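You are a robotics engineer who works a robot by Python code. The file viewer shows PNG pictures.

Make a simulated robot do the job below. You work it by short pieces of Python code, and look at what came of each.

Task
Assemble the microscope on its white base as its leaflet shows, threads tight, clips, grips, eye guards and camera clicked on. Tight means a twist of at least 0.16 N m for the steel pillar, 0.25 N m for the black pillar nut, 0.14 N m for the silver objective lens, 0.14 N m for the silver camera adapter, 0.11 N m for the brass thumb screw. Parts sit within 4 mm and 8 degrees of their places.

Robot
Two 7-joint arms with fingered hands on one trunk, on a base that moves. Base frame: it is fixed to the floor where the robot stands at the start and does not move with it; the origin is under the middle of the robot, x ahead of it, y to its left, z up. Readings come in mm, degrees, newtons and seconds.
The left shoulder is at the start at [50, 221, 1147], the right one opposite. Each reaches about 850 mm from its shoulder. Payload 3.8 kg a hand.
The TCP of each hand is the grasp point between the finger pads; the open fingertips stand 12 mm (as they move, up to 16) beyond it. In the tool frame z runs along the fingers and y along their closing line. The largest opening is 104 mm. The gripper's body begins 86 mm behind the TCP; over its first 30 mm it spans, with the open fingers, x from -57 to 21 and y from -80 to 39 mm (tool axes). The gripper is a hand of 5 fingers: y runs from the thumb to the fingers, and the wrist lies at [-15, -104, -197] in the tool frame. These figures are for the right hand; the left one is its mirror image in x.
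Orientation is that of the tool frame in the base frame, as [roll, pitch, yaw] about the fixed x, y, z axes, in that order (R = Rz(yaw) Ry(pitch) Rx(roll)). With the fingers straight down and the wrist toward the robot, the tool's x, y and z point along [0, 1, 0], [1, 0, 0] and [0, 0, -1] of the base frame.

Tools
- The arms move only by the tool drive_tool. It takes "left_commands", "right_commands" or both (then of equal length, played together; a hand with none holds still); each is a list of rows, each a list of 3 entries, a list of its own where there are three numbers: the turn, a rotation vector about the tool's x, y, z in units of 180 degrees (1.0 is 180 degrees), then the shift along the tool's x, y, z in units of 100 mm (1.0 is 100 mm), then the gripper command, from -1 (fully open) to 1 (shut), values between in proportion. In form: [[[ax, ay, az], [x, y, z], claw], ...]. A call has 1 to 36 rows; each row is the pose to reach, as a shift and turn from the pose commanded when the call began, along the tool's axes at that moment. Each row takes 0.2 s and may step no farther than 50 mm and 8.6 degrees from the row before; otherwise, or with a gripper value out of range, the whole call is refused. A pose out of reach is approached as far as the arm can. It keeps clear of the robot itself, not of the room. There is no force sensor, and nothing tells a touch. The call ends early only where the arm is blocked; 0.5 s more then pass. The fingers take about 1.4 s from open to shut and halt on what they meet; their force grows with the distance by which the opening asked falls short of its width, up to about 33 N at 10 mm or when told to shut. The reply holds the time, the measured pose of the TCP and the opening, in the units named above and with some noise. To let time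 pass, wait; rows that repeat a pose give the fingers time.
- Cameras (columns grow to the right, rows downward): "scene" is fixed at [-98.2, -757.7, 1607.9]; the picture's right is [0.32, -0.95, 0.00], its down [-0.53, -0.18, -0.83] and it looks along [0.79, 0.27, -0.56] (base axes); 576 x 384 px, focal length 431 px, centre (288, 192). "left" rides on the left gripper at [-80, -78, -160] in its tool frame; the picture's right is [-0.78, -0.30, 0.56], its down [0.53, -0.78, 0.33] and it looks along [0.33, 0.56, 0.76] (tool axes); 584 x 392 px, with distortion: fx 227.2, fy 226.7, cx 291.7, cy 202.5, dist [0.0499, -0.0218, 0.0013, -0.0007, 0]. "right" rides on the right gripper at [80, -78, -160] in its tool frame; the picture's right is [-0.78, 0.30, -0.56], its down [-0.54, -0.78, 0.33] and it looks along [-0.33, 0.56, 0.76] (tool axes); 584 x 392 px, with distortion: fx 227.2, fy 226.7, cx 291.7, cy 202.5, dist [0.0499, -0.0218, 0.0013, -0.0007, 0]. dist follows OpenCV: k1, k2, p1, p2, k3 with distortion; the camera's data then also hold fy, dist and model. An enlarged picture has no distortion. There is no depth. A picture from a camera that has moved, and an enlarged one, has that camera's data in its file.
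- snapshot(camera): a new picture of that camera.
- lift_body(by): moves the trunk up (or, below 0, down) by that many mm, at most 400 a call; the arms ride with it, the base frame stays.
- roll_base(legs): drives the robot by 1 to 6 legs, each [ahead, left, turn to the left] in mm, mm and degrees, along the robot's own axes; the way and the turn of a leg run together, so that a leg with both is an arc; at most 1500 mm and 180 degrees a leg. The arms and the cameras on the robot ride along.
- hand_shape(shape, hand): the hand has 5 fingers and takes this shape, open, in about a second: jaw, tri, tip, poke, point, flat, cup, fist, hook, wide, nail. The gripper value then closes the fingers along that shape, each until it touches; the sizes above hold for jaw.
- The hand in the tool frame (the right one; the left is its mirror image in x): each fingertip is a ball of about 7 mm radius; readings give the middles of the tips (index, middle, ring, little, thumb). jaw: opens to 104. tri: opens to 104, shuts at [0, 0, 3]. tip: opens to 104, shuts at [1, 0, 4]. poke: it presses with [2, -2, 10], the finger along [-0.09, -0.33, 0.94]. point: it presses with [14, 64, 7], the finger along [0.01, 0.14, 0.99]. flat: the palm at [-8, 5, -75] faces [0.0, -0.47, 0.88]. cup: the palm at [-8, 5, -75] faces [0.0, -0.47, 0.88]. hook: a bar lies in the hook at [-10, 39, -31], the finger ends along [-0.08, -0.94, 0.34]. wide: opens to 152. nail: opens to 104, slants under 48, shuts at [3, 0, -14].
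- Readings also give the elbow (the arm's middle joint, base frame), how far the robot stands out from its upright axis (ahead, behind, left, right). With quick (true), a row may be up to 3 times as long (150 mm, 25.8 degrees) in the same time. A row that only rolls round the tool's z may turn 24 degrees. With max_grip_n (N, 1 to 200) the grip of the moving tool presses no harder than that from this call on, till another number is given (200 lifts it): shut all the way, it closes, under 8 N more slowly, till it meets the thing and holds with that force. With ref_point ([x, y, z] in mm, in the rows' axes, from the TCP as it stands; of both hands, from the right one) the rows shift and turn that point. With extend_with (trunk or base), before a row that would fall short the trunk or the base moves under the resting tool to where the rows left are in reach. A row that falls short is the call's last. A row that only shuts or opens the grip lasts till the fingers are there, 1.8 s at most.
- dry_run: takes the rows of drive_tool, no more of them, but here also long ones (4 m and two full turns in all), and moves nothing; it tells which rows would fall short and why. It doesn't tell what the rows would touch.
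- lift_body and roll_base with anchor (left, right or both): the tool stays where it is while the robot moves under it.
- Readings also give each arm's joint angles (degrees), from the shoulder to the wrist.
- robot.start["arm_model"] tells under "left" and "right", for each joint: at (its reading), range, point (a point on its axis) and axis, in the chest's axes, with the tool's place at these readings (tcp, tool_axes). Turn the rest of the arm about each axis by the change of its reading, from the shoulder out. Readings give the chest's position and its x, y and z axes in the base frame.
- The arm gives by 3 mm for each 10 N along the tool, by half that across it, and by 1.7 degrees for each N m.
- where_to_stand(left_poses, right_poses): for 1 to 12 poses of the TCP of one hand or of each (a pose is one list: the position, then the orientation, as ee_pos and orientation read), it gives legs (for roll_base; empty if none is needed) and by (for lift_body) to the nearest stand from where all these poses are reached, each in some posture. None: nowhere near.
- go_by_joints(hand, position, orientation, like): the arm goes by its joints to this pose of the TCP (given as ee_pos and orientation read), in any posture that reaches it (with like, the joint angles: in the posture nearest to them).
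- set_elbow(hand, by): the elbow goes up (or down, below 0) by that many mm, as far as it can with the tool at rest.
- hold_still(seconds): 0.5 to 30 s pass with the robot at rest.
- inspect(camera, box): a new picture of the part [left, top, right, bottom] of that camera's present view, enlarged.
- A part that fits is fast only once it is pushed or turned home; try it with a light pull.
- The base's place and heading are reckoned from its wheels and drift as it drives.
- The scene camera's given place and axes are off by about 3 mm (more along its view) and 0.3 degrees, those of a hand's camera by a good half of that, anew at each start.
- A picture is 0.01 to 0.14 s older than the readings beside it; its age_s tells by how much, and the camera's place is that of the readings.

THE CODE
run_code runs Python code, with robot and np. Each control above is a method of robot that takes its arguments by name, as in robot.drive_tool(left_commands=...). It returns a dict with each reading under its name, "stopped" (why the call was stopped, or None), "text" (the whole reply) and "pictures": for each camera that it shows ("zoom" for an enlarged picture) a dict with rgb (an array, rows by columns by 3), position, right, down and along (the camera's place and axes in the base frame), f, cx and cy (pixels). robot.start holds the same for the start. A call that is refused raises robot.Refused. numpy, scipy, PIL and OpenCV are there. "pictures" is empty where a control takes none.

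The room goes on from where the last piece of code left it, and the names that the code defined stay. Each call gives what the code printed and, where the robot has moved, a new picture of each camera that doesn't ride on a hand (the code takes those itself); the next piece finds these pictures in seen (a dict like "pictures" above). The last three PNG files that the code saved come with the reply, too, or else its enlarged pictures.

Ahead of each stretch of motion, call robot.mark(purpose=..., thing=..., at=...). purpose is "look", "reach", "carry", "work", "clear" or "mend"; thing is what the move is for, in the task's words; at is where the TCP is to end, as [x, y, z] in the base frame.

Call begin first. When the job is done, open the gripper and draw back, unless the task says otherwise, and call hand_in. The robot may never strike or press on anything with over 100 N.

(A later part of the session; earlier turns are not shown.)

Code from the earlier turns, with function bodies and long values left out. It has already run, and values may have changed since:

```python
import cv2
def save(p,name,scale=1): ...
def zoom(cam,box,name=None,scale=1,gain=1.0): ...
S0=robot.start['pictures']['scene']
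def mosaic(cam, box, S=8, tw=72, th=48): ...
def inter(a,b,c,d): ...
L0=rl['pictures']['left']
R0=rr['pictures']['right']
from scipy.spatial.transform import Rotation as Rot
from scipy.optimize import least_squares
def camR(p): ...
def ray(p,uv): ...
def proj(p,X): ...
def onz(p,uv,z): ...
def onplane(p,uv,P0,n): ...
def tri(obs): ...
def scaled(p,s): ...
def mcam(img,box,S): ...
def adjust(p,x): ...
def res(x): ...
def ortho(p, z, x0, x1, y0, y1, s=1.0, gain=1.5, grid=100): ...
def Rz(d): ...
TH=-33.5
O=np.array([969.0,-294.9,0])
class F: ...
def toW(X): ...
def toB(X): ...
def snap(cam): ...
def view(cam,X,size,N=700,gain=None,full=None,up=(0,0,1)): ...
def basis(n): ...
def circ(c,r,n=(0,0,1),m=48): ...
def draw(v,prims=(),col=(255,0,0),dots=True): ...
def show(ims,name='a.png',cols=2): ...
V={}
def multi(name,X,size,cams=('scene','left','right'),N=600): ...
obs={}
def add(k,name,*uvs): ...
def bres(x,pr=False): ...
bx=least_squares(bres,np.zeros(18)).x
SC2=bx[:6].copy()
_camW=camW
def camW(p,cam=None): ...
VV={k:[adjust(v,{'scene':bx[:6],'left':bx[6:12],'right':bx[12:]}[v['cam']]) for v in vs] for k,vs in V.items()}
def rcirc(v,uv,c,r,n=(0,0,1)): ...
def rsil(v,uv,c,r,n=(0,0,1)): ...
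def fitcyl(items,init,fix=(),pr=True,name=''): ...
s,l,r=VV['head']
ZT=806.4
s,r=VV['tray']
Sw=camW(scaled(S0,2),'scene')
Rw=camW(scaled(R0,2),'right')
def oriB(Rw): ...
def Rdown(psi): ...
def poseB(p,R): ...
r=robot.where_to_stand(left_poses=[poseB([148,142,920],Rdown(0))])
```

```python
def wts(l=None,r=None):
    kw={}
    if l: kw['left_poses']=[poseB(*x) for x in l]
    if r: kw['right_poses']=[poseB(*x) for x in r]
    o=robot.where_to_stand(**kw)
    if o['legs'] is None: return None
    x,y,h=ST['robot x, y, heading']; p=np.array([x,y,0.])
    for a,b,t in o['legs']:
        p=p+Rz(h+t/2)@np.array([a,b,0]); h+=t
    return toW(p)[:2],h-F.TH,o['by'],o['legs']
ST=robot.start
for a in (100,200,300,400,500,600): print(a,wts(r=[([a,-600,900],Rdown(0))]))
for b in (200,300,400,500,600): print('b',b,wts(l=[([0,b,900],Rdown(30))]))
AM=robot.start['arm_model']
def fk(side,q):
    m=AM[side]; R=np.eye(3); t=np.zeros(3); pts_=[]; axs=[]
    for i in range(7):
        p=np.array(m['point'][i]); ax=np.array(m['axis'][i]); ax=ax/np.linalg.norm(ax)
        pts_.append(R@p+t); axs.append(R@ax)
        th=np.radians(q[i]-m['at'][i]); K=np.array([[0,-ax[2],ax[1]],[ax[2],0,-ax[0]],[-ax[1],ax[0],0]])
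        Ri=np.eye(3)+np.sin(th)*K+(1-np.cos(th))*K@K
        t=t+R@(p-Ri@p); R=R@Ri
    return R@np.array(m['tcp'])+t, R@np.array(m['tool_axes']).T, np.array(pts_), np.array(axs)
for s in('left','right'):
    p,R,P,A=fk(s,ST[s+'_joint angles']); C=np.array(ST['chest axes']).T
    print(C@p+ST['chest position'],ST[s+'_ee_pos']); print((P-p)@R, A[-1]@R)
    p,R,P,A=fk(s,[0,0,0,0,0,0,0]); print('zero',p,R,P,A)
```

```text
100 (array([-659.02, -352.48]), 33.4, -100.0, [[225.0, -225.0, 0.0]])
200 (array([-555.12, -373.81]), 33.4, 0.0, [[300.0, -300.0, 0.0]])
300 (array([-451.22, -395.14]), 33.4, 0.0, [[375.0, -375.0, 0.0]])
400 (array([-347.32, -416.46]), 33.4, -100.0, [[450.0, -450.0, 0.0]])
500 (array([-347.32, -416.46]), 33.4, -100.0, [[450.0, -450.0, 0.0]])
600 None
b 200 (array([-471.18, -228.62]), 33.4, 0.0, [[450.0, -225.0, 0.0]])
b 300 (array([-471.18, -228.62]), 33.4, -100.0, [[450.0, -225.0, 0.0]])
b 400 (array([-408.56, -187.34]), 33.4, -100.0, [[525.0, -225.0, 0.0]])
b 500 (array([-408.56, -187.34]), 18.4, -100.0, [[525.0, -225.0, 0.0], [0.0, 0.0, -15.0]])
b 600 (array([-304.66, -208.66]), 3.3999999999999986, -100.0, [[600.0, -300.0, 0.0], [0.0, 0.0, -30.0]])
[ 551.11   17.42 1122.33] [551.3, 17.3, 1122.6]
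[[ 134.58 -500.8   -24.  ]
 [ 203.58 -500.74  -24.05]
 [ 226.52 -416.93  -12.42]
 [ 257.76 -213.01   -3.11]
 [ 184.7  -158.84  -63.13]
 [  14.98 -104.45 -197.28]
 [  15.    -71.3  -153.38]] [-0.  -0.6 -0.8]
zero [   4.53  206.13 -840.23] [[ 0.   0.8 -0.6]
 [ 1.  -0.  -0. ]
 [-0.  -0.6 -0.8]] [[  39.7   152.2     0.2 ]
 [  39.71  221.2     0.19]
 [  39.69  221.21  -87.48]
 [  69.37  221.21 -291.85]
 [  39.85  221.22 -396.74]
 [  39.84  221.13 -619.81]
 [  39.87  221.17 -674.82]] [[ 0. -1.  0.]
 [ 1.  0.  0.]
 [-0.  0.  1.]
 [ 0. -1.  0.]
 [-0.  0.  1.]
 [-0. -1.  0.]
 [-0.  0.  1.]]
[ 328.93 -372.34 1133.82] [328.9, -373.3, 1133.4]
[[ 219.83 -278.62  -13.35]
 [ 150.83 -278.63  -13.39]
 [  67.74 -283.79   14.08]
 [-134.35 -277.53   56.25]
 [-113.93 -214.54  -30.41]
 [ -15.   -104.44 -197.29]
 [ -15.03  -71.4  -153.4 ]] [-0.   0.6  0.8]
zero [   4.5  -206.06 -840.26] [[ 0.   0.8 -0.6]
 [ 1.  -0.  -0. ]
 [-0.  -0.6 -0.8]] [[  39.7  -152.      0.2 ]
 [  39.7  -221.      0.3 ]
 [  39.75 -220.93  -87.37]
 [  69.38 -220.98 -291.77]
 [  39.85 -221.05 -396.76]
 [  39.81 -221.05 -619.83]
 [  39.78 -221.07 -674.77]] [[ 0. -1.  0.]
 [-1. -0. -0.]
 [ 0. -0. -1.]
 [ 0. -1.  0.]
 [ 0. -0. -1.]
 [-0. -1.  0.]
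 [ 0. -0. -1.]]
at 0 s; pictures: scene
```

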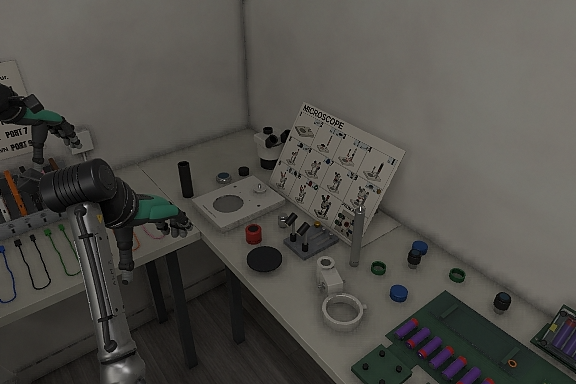

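```python
SG={'left':1,'right':-1}
RNG=np.array(AM['left']['range'])
E0=np.array([29.65,0,-292.05]); W0=np.array([0.1,0,-620.05]); R00=np.array([[0,0.7986,-0.6018],[1,0,0],[0,-0.6018,-0.7986]])
def wristT(side): return np.array([15.0*SG[side],-104.45,-197.28])
def Ry_(d): return Rot.from_euler('y',d,degrees=True).as_matrix()
def Rx_(d): return Rot.from_euler('x',d,degrees=True).as_matrix()
_q4=np.linspace(10.96,150,600); _d4=np.array([np.linalg.norm(E0+Ry_(-q)@(W0-E0)) for q in _q4])
import warnings; warnings.filterwarnings('ignore')
PHI=np.radians(np.arange(0,360,4.0))
def ikall(side,p,R,ch,branch=-1):
    """p,R in W; ch=(pos,R) chest in W. returns q (n,7), elbow W (n,3), margin"""
    s=SG[side]; pc=ch[1].T@(np.array(p,float)-ch[0]); Rc=ch[1].T@R
    S=np.array([39.7,221.1*s,0.2]); w=pc+Rc@wristT(side)-S; d=np.linalg.norm(w)
    if d>_d4[0] or d<_d4[-1]: return None
    q4=np.interp(d,_d4[::-1],_q4[::-1]); R4=Ry_(-q4); v=E0+R4@(W0-E0)
    u=w/d; ax=np.cross(v/d,u); A=Rot.from_rotvec(ax/max(np.linalg.norm(ax),1e-9)*np.arctan2(np.linalg.norm(ax),v@u/d))
    Rs=Rot.from_rotvec(PHI[:,None]*u)*A
    e=Rs.as_euler('YXZ',degrees=True); e2=np.c_[e[:,0]+180,180-e[:,1],e[:,2]+180]
    wr=(Rs*Rot.from_matrix(R4)).inv()*Rot.from_matrix(Rc@R00.T); g=wr.as_euler('ZYZ',degrees=True)
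    if branch>0: g=np.c_[g[:,0]+180,-g[:,1],g[:,2]+180]
    el=Rs.apply(E0)+S
    Q=[]
    for ee in(e,e2): Q.append(np.c_[-ee[:,0],s*ee[:,1],s*ee[:,2],np.full(len(e),q4),s*g[:,0],-g[:,1],s*g[:,2]])
    Q=np.vstack(Q); Q=(Q+180)%360-180; el=np.vstack([el,el])
    m=np.minimum(Q-RNG[:,0],RNG[:,1]-Q).min(1)
    # keep elbow off the body
    m=np.minimum(m,np.maximum(el[:,1]*s-190,el[:,0]-230)/3)
    return Q,el@ch[1].T+ch[0],m
def margin(side,p,R,ch,branch=-1,full=False):
    o=ikall(side,p,R,ch,branch)
    if o is None: return (-99,None,None) if full else -99
    Q,el,m=o; m=np.minimum(m,(el[:,2]-900)/3); i=np.argmax(m)
    return (m[i],Q[i],el[i]) if full else m[i]
def chestW(r): return toW(r['chest position']),Rz(F.TH).T@np.array(r['chest axes']).T
def poseW(r,side): return toW(r[side+'_ee_pos']),Rz(F.TH).T@Rot.from_euler('xyz',r[side+'_orientation'],degrees=True).as_matrix()
for s in SG:
    Q,el,m=ikall(s,*poseW(ST,s),chestW(ST)); i=np.argmin(np.abs(Q-ST[s+'_joint angles']).sum(1)); print(Q[i],ST[s+'_joint angles'],toB(el[i]),ST[s+'_elbow'])
def stand(a,b,h,z=1152,pitch=8,x=11): return np.array([a,b,z])+Rz(h)@[x,0,0],Rz(h)@Ry_(pitch)
def scan(side,p,Rf,ch,rng=range(-180,181,15),branch=-1):
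    return ' '.join('%3d'%max(margin(side,p,Rf(t),ch,branch),-9) if margin(side,p,Rf(t),ch,branch)>0 else '  .' for t in rng)
print(' '*22,' '.join('%3d'%t if abs(t)<100 else '%3d'%(t//10) for t in range(-180,181,15)))
for st in [(-520,-330,0,1152),(-520,-330,0,1252),(-520,-330,20,1152),(-520,-330,20,1252),(-520,-330,20,1352)]:
    ch=stand(*st); print(st)
    for n,sd,p in [('pillar pick','left',[19,-409,965]),('pillar pick','right',[19,-409,965]),('pillar','left',[0,0,1000]),('pillar','right',[0,0,1000]),('adapter','left',[-104,0,1090]),('adapter','right',[-104,0,1090]),('clip','left',[-56,-27,840]),('clip','right',[-56,-27,840]),('clip pick','left',[30,-305,830]),('clip pick','right',[30,-305,830]),('head','left',[148,142,915]),('eye2','right',[174,-729,840])]:
        print('%-12s %-9s'%(n,sd),scan(sd,p,Rdown,ch))
```

```text
[  89.11   14.4   -49.56   92.65   43.41 -110.25   52.87] [90.1, 15.2, -50.9, 92.6, 45.0, -109.5, 53.8] [ 338.17  271.29 1121.07] [338.5, 279.7, 1123.9]
[  -5.19   71.67   63.93  133.16   89.61 -106.67   27.4 ] [-2.6, 71.5, 61.7, 133.1, 89.3, -107.5, 27.7] [  47.59 -507.3  1079.35] [52.6, -507.9, 1078.1]
                       -18 -17 -15 -14 -12 -11 -90 -75 -60 -45 -30 -15   0  15  30  45  60  75  90  10  12  13  15  16  18
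(-520, -330, 0, 1152)
pillar pick  left        .   .   .  11  25  33  33  34  37  37  34  33  31  28  22  16  10   3   .   .   .   .   .   .   .
pillar pick  right       1   .   .   3   8  12  17  18  23  28  32  36  33  33  35  40  45  53  45  37  29  22  13   6   1
pillar       left        5   2   4   9  15  21  29  36  45  46  39  33  30  28  28  27  22  18  13  11   8   6   4   6   5
pillar       right       .   .   .   .   .   .   .   .   .   .   .   .   .   .   .   .   .   .   .   .   .   .   .   .   .
adapter      left        2   3   6   9  13  19  24  30  35  29  23  18  14  12  12  14  17  16  11   8   5   3   .   .   2
adapter      right       .   .   .   .   .   .   .   .   .   .   .   .   .   .   .   .   0   0   .   .   .   .   .   .   .
clip         left       15  19  21  27  32  38  43  46  40  33  27  22  19  17  18  20  24  21  18  13   4   .   .   8  15
clip         right       .   .   .   .   .   .   .   .   .   .   .   .   .   .   .   3   4   3   .   .   .   .   .   .   .
clip pick    left        .   .   .  27  33  38  48  54  55  49  46  44  45  37  32  30  25  20  15  10   .   .   .   .   .
clip pick    right       .   .   .   .   .   .   6  12  18  24  30  33  34  41  46  48  47  43  36  33  29   .   .   .   .
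head         left        .   .   .   .   .   .   .   .   .   .  14  41  52  58  56  49  43  37  17   .   .   .   .   .   .
eye2         right       .   .   .   .   .   .   .  24  42  51  54  54  50  40  18   .   .   .   .   .   .   .   .   .   .
(-520, -330, 0, 1252)
pillar pick  left        .   .   .   .  23  32  33  32  36  36  33  32  33  28  22  16  10   2   .   .   .   .   .   .   .
pillar pick  right       6   3   .   2   8  14  19  23  24  29  33  38  36  35  38  42  47  55  52  44  35  27  20  12   6
pillar       left       12   9  12  16  22  29  36  43  51  46  39  33  30  28  28  30  26  22  18  15  14   9   3   8  12
pillar       right       .   .   .   .   .   .   .   .   .   .   .   .   .   .   .   .   .   .   .   .   .   .   .   .   .
adapter      left       10  12  16  18  22  26  31  36  30  23  17  12   8   6   6   7  11  16  16  14  10   3   .   5  10
adapter      right       .   .   .   .   .   .   .   .   .   .   .   .   .   .   .   0   2   2   .   .   .   .   .   .   .
clip         left       14  21  27  33  36  42  48  56  49  42  37  32  29  27  28  30  31  27  21  14   7   0   1   5  14
clip         right       .   .   .   .   .   .   .   .   .   .   .   .   .   .   .   .   .   .   .   .   .   .   .   .   .
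clip pick    left        .   .   .   .  25  31  38  46  51  53  52  48  42  35  33  30  24  18  11   .   .   .   .   .   .
clip pick    right       .   .   .   .   .   .   .   5  15  22  28  32  32  35  39  41  39  34  32  29   .   .   .   .   .
head         left        .   .   .   .   .   .   .   .   .   .   .  30  44  51  53  51  44  31   .   .   .   .   .   .   .
eye2         right       .   .   .   .   .   .   .   .  13  34  39  39  32   .   .   .   .   .   .   .   .   .   .   .   .
(-520, -330, 20, 1152)
pillar pick  left        .   .   .   .   .   .   .   9  13  15  14  11   7   1   .   .   .   .   .   .   .   .   .   .   .
pillar pick  right      13  10   8   2   .   5  12  14  16  20  21  17  15  16  18  22  27  33  40  40  33  27  21  17  13
pillar       left        .   .   .   .   .   .  22  33  42  51  55  52  48  46  41  35  30  26  21  16  10   3   .   .   .
pillar       right       .   .   .   .   .   .   .   .   .   .   .   0   9  16  22  25  27  27  24  16   .   .   .   .   .
adapter      left        .   .   .   3   9  16  23  31  37  44  38  33  29  27  27  28  23  21  17  13   9   6   2   .   .
adapter      right       .   .   .   .   .   .   .   .   .   .   .   2   9  15  21  25  27  28  28  26  21  11   .   .   .
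clip         left        2   8  13  18  25  32  40  47  57  51  44  39  36  34  35  35  30  27  24  22  16  10   4   .   2
clip         right       .   .   .   .   .   .   .   .   .   .   2  10  17  22  28  31  33  33  33  30  24  13   .   .   .
clip pick    left        .   .   .   .   .   .  11  20  26  28  28  27  23  19  13   6   .   .   .   .   .   .   .   .   .
clip pick    right      19  15  10   2   .   5  10  16  22  25  28  32  32  30  31  33  38  44  51  52  44  37  30  24  19
head         left        .   .   .   .   .   .   .   .   .   .   .   .   .   .   .   .   .   .   .   .   .   .   .   .   .
eye2         right       .   .   .   .   .  32  31  36  43  51  60  65  65  66  56  42   .   .   .   .   .   .   .   .   .
(-520, -330, 20, 1252)
pillar pick  left        .   .   .   .   .   .   .   7  12  14  13  11   7   1   .   .   .   .   .   .   .   .   .   .   .
pillar pick  right      19  17  12   5   .   2   8  17  19  23  23  20  18  18  20  24  29  35  42  47  40  34  29  24  19
pillar       left        .   .   .   .   .   .  29  39  49  57  59  52  48  46  44  38  32  28  24  20  15   9   .   .   .
pillar       right       .   .   .   .   .   .   .   .   .   .   .   0  10  16  22  25  27  27  24  16   .   .   .   .   .
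adapter      left        5   7  10  13  18  25  31  38  46  39  33  27  24  22  22  24  26  22  20  16  14  10   3   .   5
adapter      right       .   .   .   .   .   .   .   .   .   .   .   4  11  17  22  26  29  31  31  28  24  16   2   .   .
clip         left        .   .   .   .  24  35  43  52  61  61  54  48  45  44  44  40  34  30  27  23  17  11   8   .   .
clip         right       .   .   .   .   .   .   .   .   .   .   .   5  13  19  24  28  30  30  29  24  15   .   .   .   .
clip pick    left        .   .   .   .   .   .   .  11  20  23  24  23  20  15   9   1   .   .   .   .   .   .   .   .   .
clip pick    right      19   .   1   2   1   6  12  18  24  29  31  37  42  40  41  43  48  54  61  57  48  41  33  27  19
head         left        .   .   .   .   .   .   .   .   .   .   .   .   .   .   .   .   .   .   .   .   .   .   .   .   .
eye2         right       .   .   .   .   .   .  37  46  53  61  67  66  61  54  41  12   .   .   .   .   .   .   .   .   .
(-520, -330, 20, 1352)
pillar pick  left        .   .   .   .   .   .   .   .   7  10  10   8   4   .   .   .   .   .   .   .   .   .   .   .   .
pillar pick  right      25  19  11   2   .   1   9  16  23  26  31  28  26  26  28  32  37  43  50  53  45  39  33  29  25
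pillar       left        .   .   .   .   .   .  21  43  53  61  64  58  54  52  50  42  36  31  28  24  20   .   .   .   .
pillar       right       .   .   .   .   .   .   .   .   .   .   .   .   5  13  19  22  24  23  19   .   .   .   .   .   .
adapter      left        9  13  17  21  26  31  37  45  47  40  33  28  24  22  22  25  28  24  22  20  13   7   1   1   9
adapter      right       .   .   .   .   .   .   .   .   .   .   .   4  10  16  22  26  29  31  30  28  23  16   .   .   .
clip         left        .   .   .   .   .   .  16  39  51  58  61  62  61  59  55  47  39  30  29  27  19   .   .   .   .
clip         right       .   .   .   .   .   .   .   .   .   .   .   .   0  10  16  20  22  21  16   .   .   .   .   .   .
clip pick    left        .   .   .   .   .   .   .   .   .   9  14  14  11   5   .   .   .   .   .   .   .   .   .   .   .
clip pick    right       .   .   .   .   .   .  22  25  28  33  38  44  53  57  57  60  64  65  60  52  39  15   .   .   .
head         left        .   .   .   .   .   .   .   .   .   .   .   .   .   .   .   .   .   .   .   .   .   .   .   .   .
eye2         right       .   .   .   .   .   .   .   .  35  43  46  44  38  22   .   .   .   .   .   .   .   .   .   .   .
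at 0 s; pictures: none, as the robot has not moved
```

```python
def upd(r):
    global ST
    if 'left_ee_pos' in r: ST=r
    if r.get('stopped'): print('STOPPED:',r['stopped'])
    return r
def robW():
    x,y,h=ST['robot x, y, heading']; return np.r_[toW([x,y,0])[:2],h-F.TH]
def legto(a,b,h):
    a0,b0,h0=robW(); t=h-h0; d=Rz(-(h0+t/2))@np.array([a-a0,b-b0,0]); k=1/np.sinc(np.radians(t/2)/np.pi)
    return [float(d[0]*k),float(d[1]*k),float(t)]
def mark(purpose,thing,at): robot.mark(purpose=purpose,thing=thing,at=[float(round(x,1)) for x in toB(at)])
leg=legto(-620,-320,5); print(leg)
mark('reach','steel pillar',[19,-409,965])
r=upd(robot.roll_base(legs=[leg])); print(r['text']); print(robW())
show([snap('left'),snap('right')],'a.png')
```

```text
[324.1572493172442, -146.58462856253286, -28.4]
t: 3.3
left_ee_pos: [778.7, -462.6, 1122.5]
left_orientation: [180.0, 0.1, 62.2]
left_finger_gap: 103.8
left_shape: jaw
left_fingertips: [[-5.6, 57.6, 2.8], [11.2, 59.2, 3.7], [27.5, 60.6, 0.3], [43.1, 57.8, -18.9], [0.2, -59.3, 1.1]]
left_joint angles: [90.2, 15.2, -50.9, 92.6, 45.0, -109.5, 53.8]
left_elbow: [713.5, -137.4, 1131.4]
right_ee_pos: [400.5, -704.1, 1134.3]
right_orientation: [-180.0, 0.0, 62.3]
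right_finger_gap: 103.6
right_shape: jaw
right_fingertips: [[6.3, 57.9, 2.5], [-11.4, 58.4, 4.0], [-28.5, 59.2, 0.0], [-43.5, 56.5, -18.6], [0.1, -58.8, 1.6]]
right_joint angles: [-2.6, 71.5, 61.7, 133.0, 89.3, -107.5, 27.6]
right_elbow: [94.0, -695.1, 1078.8]
trunk travel left (down, up): [-225.0, 231.0]
robot x, y, heading: [286.2, -222.2, -27.9]
stands out: [627.0, 360.0, 349.0, 576.0]
chest position: [292.5, -227.3, 1152.1]
chest axes: [[0.8759, -0.4616, -0.1402], [0.4662, 0.8847, -0.0002], [0.1241, -0.0652, 0.9901]]
[-609.5  -316.24    5.6 ]
at 3 s; pictures: scene, a.png
```

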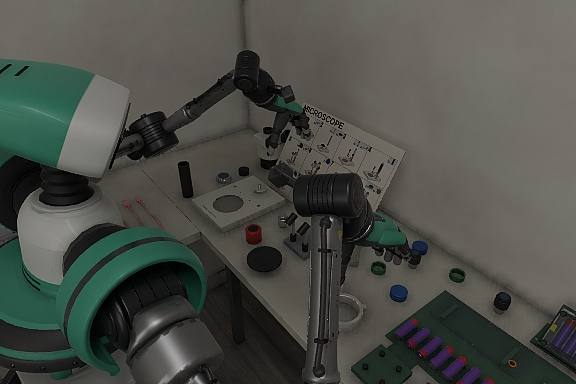

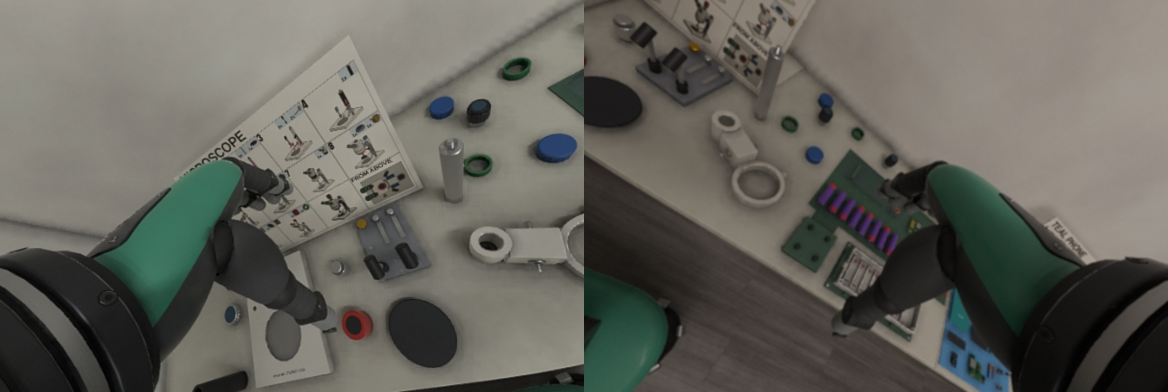

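```python
CAL={'scene':None,'left':np.zeros(6),'right':np.zeros(6)}
EP={0:np.zeros(3),1:np.zeros(3)}; epoch=1      # drift (da,db,dyaw) about pivot PV, in W
PV=np.array([-100,-100,0.])
def b2w(ep,d=None):
    d=EP[ep] if d is None else d
    R=Rz(d[2])@Rz(TH).T; t=Rz(d[2])@(-Rz(TH).T@O-PV)+PV+np.array([d[0],d[1],0]); return R,t
def setF():
    R,t=b2w(epoch); F.TH=TH-EP[epoch][2]; F.O=-R.T@t
def recal(v,cal=None,d=None):
    cam=v['cam']; c=CAL[cam] if cal is None else cal
    R,t=b2w(0,np.zeros(3)) if cam=='scene' else b2w(v['ep'],d)
    Rc=v['Rc']; p=v['pc']+Rc.T@c[:3]; Rn=Rc.T@Rot.from_rotvec(np.radians(c[3:])).as_matrix()
    M=R@Rn@v['Rv'].T
    q=dict(v); q['position']=R@p+t; q['right'],q['down'],q['along']=M.T; return q
def orth(R): u,_,vt=np.linalg.svd(R); return u@vt
def camW(p,cam):
    q=dict(p); q.update(cam=cam,ep=epoch,pc=np.array(p['position'],float),Rc=orth(camR(p)),Rv=np.eye(3)); return recal(q)
# scene correction in own axes from what was found so far
_t=adjust(_camW(S0,'scene'),SC2); _Rc=orth(camR(S0))
CAL['scene']=np.r_[_Rc@(Rz(TH)@_t['position']+O-S0['position']),np.degrees(Rot.from_matrix(_Rc@Rz(TH)@camR(_t).T).as_rotvec())]
print(CAL['scene'],camW(S0,'scene')['position'],_t['position'])
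def conv(v):
    cam=v['cam']; base={'scene':S0,'left':L0,'right':R0}[cam]; old=_camW(base,cam)
    q={k:x for k,x in v.items() if k!='rgb'}; q.update(ep=0,pc=np.array(base['position'],float),Rc=orth(camR(base)),Rv=camR(v)@camR(old).T); return q
OBS={k:[(conv(v),uv) for v,uv in o] for k,o in obs.items() if k not in('tFL','cFL','cFR','cBL','cBR','stud','plate')}
def view(cam,X,size,N=600,gain=None,full=None,up=(0,0,1)):
    if full is None: full=snap(cam)
    X=np.array(X,float); o=full['position']; al=X-o; D=np.linalg.norm(al); al/=D
    r=np.cross(al,up); r/=np.linalg.norm(r); d=np.cross(al,r)
    cs=np.array([X+size/2*(i*r+j*d) for i in(-1,0,1) for j in(-1,0,1)])
    uv=proj(full,cs); H,Wd=full['rgb'].shape[:2]
    box=[int(np.clip(uv[:,0].min()-1,0,Wd-14)),int(np.clip(uv[:,1].min()-1,0,H-14)),int(np.clip(uv[:,0].max()+2,14,Wd)),int(np.clip(uv[:,1].max()+2,14,H))]
    z=camW(robot.inspect(camera=cam,box=box)['pictures']['zoom'],cam)
    v=dict(position=z['position'],right=r,down=d,along=al,f=N*D/size,cx=N/2,cy=N/2,cam=cam,ep=epoch,pc=z['pc'],Rc=z['Rc'])
    v['Rv']=camR(v)@camR(z).T
    K1=np.array([[v['f'],0,N/2-.5],[0,v['f'],N/2-.5],[0,0,1]]); K2=np.array([[z['f'],0,z['cx']-.5],[0,z['f'],z['cy']-.5],[0,0,1]])
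    im=cv2.warpPerspective(z['rgb'],K2@camR(z)@camR(v).T@np.linalg.inv(K1),(N,N),flags=cv2.INTER_CUBIC|cv2.WARP_INVERSE_MAP)
    if gain is None: gain=min(2.5,215/max(np.percentile(im,97),1))
    v['rgb']=np.clip(im*gain,0,255).astype(np.uint8); return v
def bundle(pr=False):
    eps=[e for e in EP if e>0]; ks=[k for k in OBS if len(OBS[k])>1]
    def unpack(x): return {'scene':x[:6],'left':x[6:12],'right':x[12:18]},{0:np.zeros(3),**{e:x[18+3*i:21+3*i] for i,e in enumerate(eps)}}
    def f(x,out=None):
        c,e=unpack(x); r=[]; cache={}
        for k in ks:
            oo=[]
            for v,uv in OBS[k]:
                if id(v) not in cache: cache[id(v)]=recal(v,c[v['cam']],e[v['ep']])
                oo.append((cache[id(v)],uv))
            X,er=tri(oo)
            if out is not None: out[k]=(X,er)
            for v,uv in oo:
                o_,d=ray(v,uv); r+=list(np.cross(X-o_,d)/0.35)
        sg=np.array([3,3,9,.3,.3,.3])
        return np.r_[r,x[:6]/sg,x[6:12]/(sg*.55),x[12:18]/(sg*.55),x[18:]/np.tile([15,15,2],len(eps))]
    x0=np.r_[CAL['scene'],CAL['left'],CAL['right'],np.ravel([EP[e] for e in eps])]
    s=least_squares(f,x0,loss='soft_l1',max_nfev=25); c,e=unpack(s.x); CAL.update(c); EP.update(e); setF()
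    out={}; f(s.x,out); LM.update({k:v[0] for k,v in out.items()})
    print('CAL',CAL,'EP',EP[epoch])
    if pr:
        for k,(X,er) in out.items(): print(k,X,er)
LM={}
setF(); bundle()
FU={c:snap(c) for c in('scene','left','right')}
def mv(X,size,cams,N=600): return [view(c,X,size,N=N,full=FU[c]) for c in cams]
A=mv([-20,-275,835],160,('left','right','scene'))+mv([-80,-165,840],170,('left','right','scene'))
B=mv([100,-500,830],260,('left','right','scene'))+mv([-100,-450,840],240,('left','right','scene'))
show(A,'a.png',3); show(B,'b.png',3)
```

```text
[-9.81 -3.49 10.94 -0.39  0.41  0.13] [-635.53 -960.22 1604.71] [-635.53 -960.22 1604.71]
CAL {'scene': array([-0.68,  0.18, 10.68, -0.24,  0.08,  0.09]), 'left': array([-0.59, -0.33,  1.29,  0.  , -0.03,  0.01]), 'right': array([ 0.18,  0.9 , -0.32,  0.04,  0.02, -0.05])} EP [0. 0. 0.]
at 3 s; pictures: a.png, b.png
```

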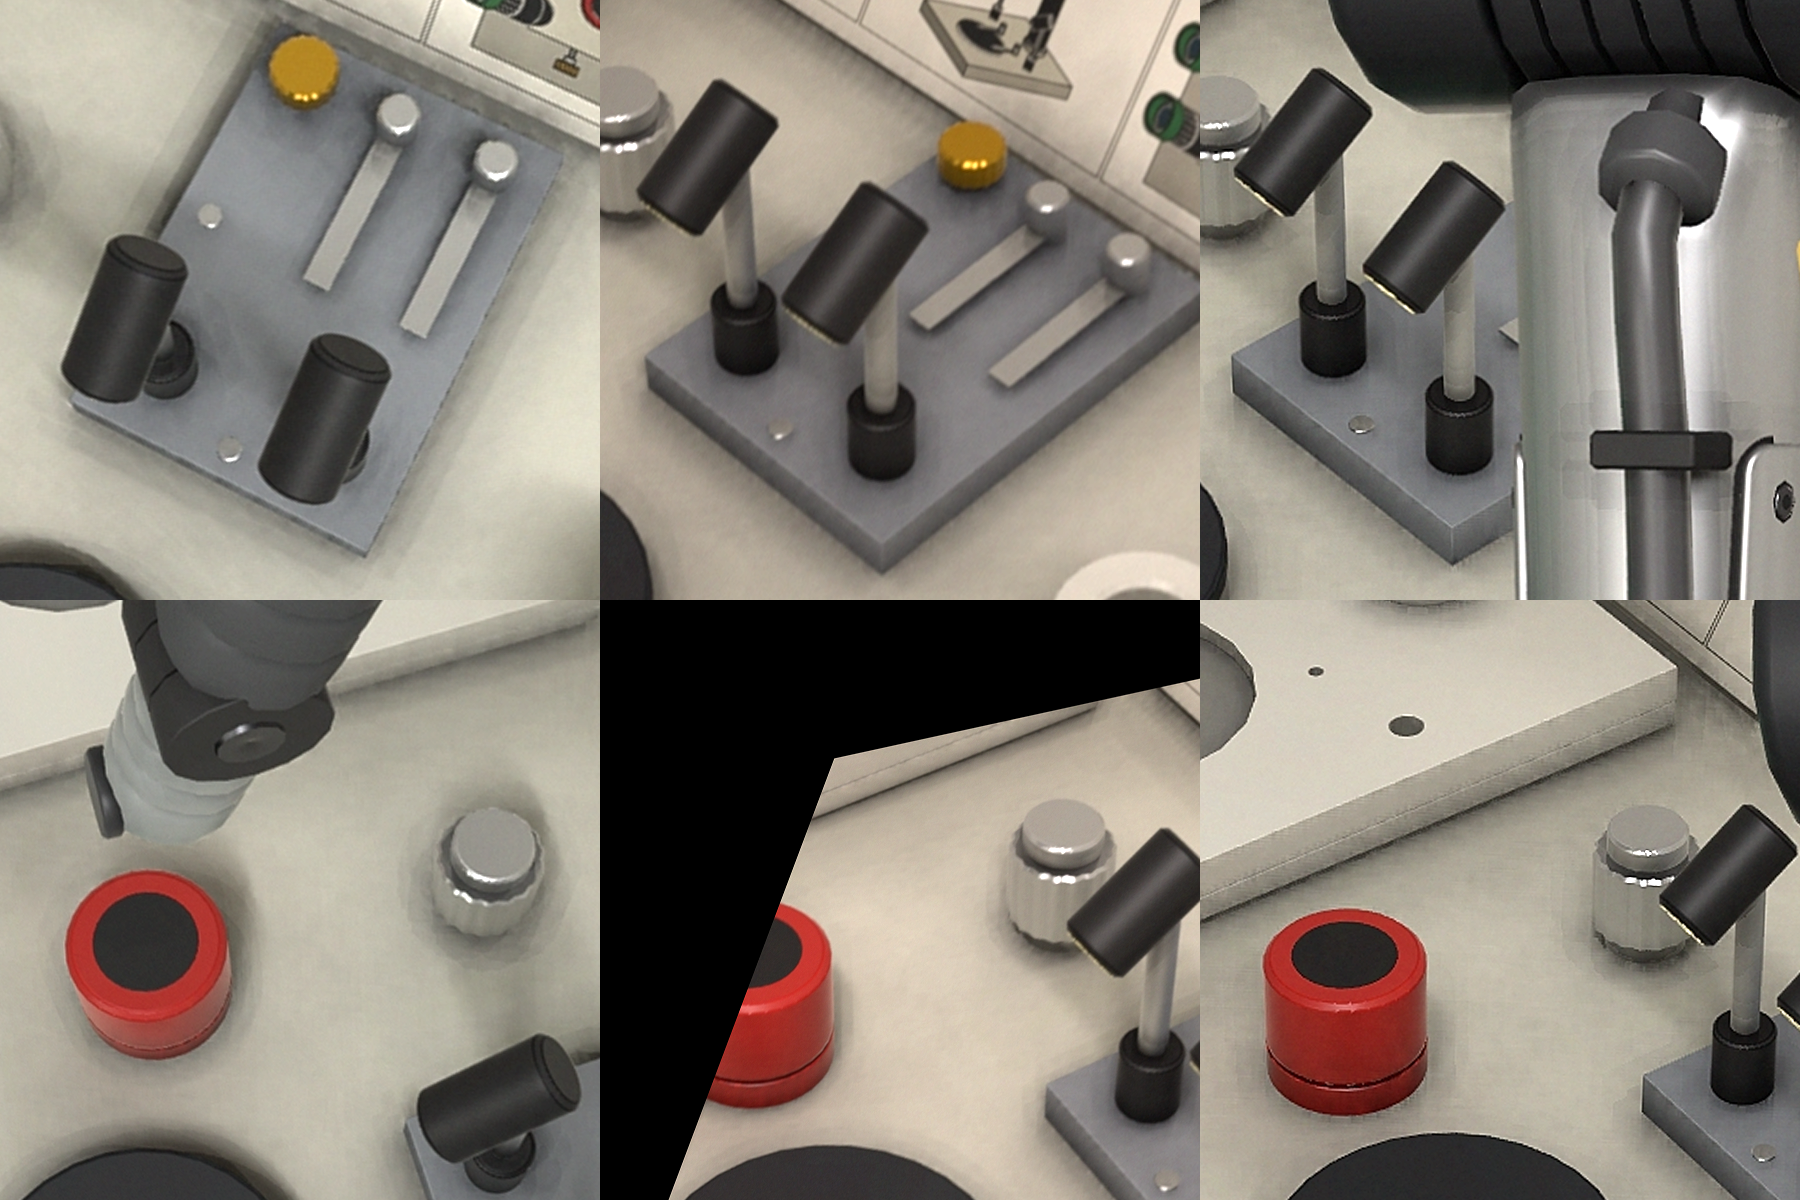

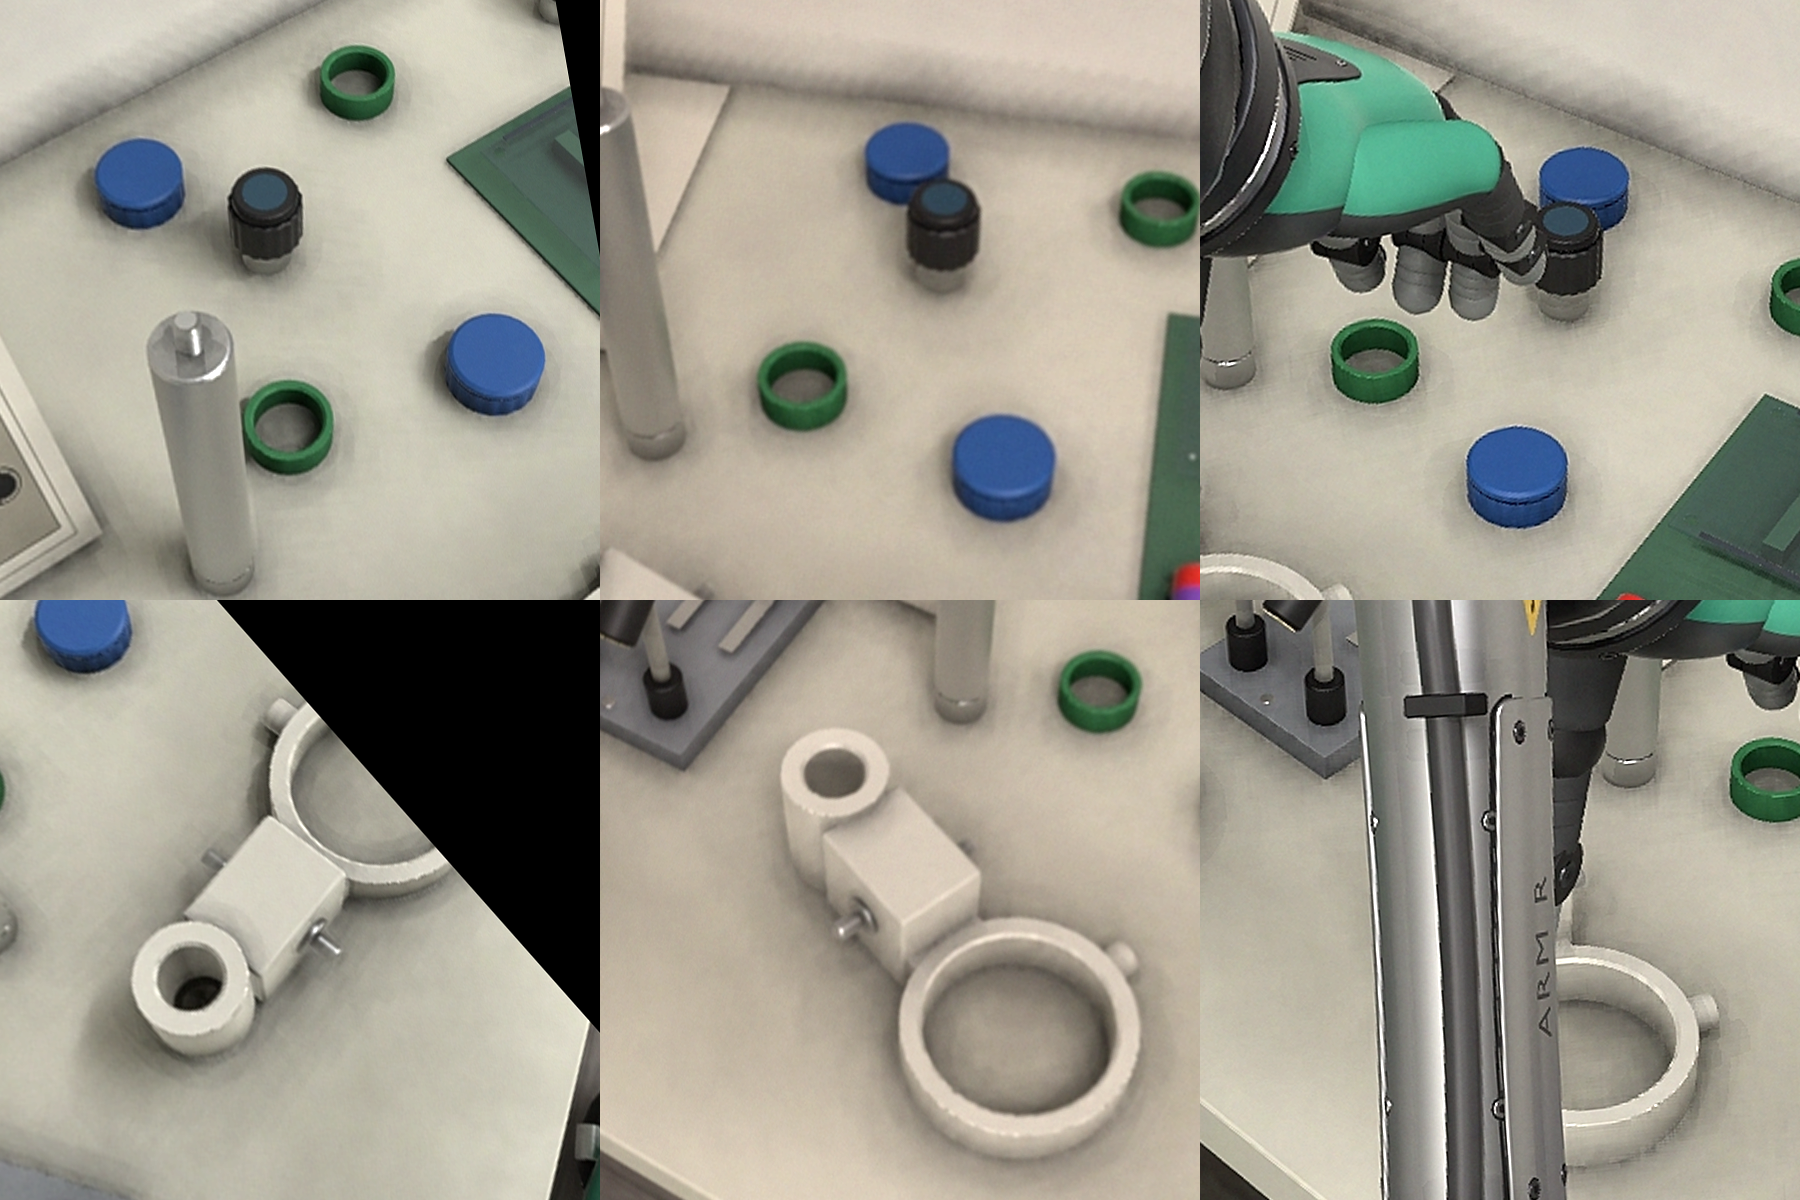

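```python
def ob(k,*pairs):
    for v,uv in pairs: OBS.setdefault(k,[]).append((v,uv))
def oldv(name,i=0): return conv(V[name][i])
ob('pin',(A[0],(230,448)),(A[1],(179.5,428)),(A[2],(160.5,424)))
ob('brass',(A[0],(305,66)),(A[1],(372,143)))
ob('clipA',(A[0],(398.5,114)),(A[1],(447,196)),(oldv('tray'),(545,353)))
ob('clipB',(A[0],(496,161)),(A[1],(528,248)),(oldv('tray'),(629,411)))
ob('clipAtip',(A[0],(316,286)),(A[1],(319,324)),(oldv('tray'),(389,485)))
ob('clipBtip',(A[0],(412,334)),(A[1],(398,382)),(oldv('tray'),(473,547)))
ob('tFR',(A[1],(281,541)),(A[2],(252,526)))
ob('cam',(A[3],(145.5,341)),(A[5],(145,355)))
ob('adapter',(A[3],(497,244)),(A[4],(463,225)),(A[5],(448,228)))
ob('lampR',(A[5],(206,125.5))); ob('clipR',(A[5],(116,71)))
ob('eye1',(B[0],(265,191)),(B[1],(344,199)),(B[2],(368,220)),(oldv('eye'),(293,287)))
ob('k2',(B[0],(139,173)),(B[1],(307,151)),(B[2],(383,174)))
ob('k1',(B[0],(495,357)),(B[1],(404,453)),(B[2],(317,461)))
ob('g1',(B[0],(288,418)),(B[1],(202,373)),(B[2],(174,349)))
ob('g2',(B[0],(358,72)),(B[1],(559,199)),(oldv('g2'),(288,256)))
ob('pillartop',(B[0],(187,320)),(oldv('pillar'),(456,208)))
ob('tube',(B[3],(190,377)),(B[4],(235,171)),(oldv('arm'),(189,299)))
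ob('blkA',(B[4],(302,322)),(oldv('arm'),(237,505)))
ob('lamp1top',(A[0],(152,256)),(A[1],(151,101)),(A[2],(145,88)))
ob('lamp2top',(A[0],(354,356)),(A[1],(297,203)),(A[2],(276,181)))
bundle(True)
FU={c:snap(c) for c in('scene','left','right')}
LP0=np.array([59,35.2,815.9]); LU=np.array([210.33-207.75,-372.87-38.12,0]); LU/=np.linalg.norm(LU); LV=np.array([207.75,38.12,1066.8])-LP0; LV-=LU*(LU@LV); LV/=np.linalg.norm(LV)
def leafview(cam,u0,v0,size,N=900):
    c=LP0+LU*u0+LV*v0; v=view(cam,c,size*1.2,N=1200)
    g=(np.arange(N)+.5-N/2)*size/N; U,Vv=np.meshgrid(g,-g)
    P=c+U.ravel()[:,None]*LU+Vv.ravel()[:,None]*LV
    uv=proj(v,P).reshape(N,N,2).astype(np.float32)-.5
    return cv2.remap(v['rgb'],uv[...,0],uv[...,1],cv2.INTER_CUBIC)
show([leafview('left',353,48,100),leafview('left',353,222,90),leafview('left',255,50,90),leafview('left',353,135,90)],'a.png')
```

```text
CAL {'scene': array([-2.36, -0.2 ,  5.73, -0.31,  0.33,  0.14]), 'left': array([-0.51, -0.4 ,  0.99, -0.06, -0.16, -0.06]), 'right': array([ 0.33,  1.08,  2.09,  0.02,  0.02, -0.02])} EP [-2.63 -0.95 -0.02]
port [159.03 160.61 938.51] [0.12 0.12]
tubeA [128.02  86.27 938.62] [0.15 0.15]
sleeve [-171.72  156.43  916.53] [0.22 0.22]
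nut [ 47.52 156.59 816.34] [0.14 0.19 0.3 ]
lens [-30.25 164.89 816.08] [0.12 0.09 0.19]
lampLh [-40.4   73.68 821.89] [0.06 0.13 0.13]
cam [-127.71 -163.36  838.79] [0.22 0.22 0.33 0.18 0.27]
adapter [ -24.21 -165.83  839.93] [0.2  0.19 0.3  0.67 0.47 0.32]
pin [ -63.38 -274.06  813.67] [0.13 0.35 0.29 0.22 0.21]
tFR [ -71.47 -320.18  813.36] [0.53 0.19 0.46 0.06]
brass [  40.94 -244.73  828.37] [0.13 0.21 0.11 0.16]
lampL [-40.67  73.59 822.29] [0.24 0.36 0.13]
clipL [-47.36  33.34 821.97] [0.03 0.06 0.03]
clipR [-47.32 -23.01 822.25] [0.19 0.08 0.1  0.06]
lampR [-40.47 -63.24 822.56] [0.2  0.21 0.1  0.04]
clipA [  39.74 -274.76  828.69] [0.1  0.16 0.13]
clipB [  39.22 -305.07  829.35] [0.27 0.19 0.09]
clipAtip [ -11.75 -274.87  815.12] [0.08 0.08 0.03]
clipBtip [ -11.96 -304.9   814.88] [0.26 0.09 0.32]
eye1 [ 142.86 -513.36  849.54] [0.04 0.07 0.5  0.47]
k2 [ 206.86 -483.99  818.63] [0.32 0.53 0.41]
k1 [  32.35 -557.13  817.25] [0.94 0.81 0.16]
g1 [  60.2  -466.96  814.96] [0.38 0.51 0.88]
g2 [ 199.56 -608.69  815.23] [0.47 0.57 0.27]
pillartop [  26.62 -411.21  991.79] [0.08 0.08]
tube [ -72.6  -404.95  859.02] [0.23 0.02 0.24]
blkA [-115.98 -461.4   851.18] [0.2 0.2]
lamp1top [ -45.5  -249.09  902.06] [0.08 0.29 0.23]
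lamp2top [ -46.02 -300.67  902.31] [0.05 0.2  0.15]
at 3 s; pictures: a.png
```

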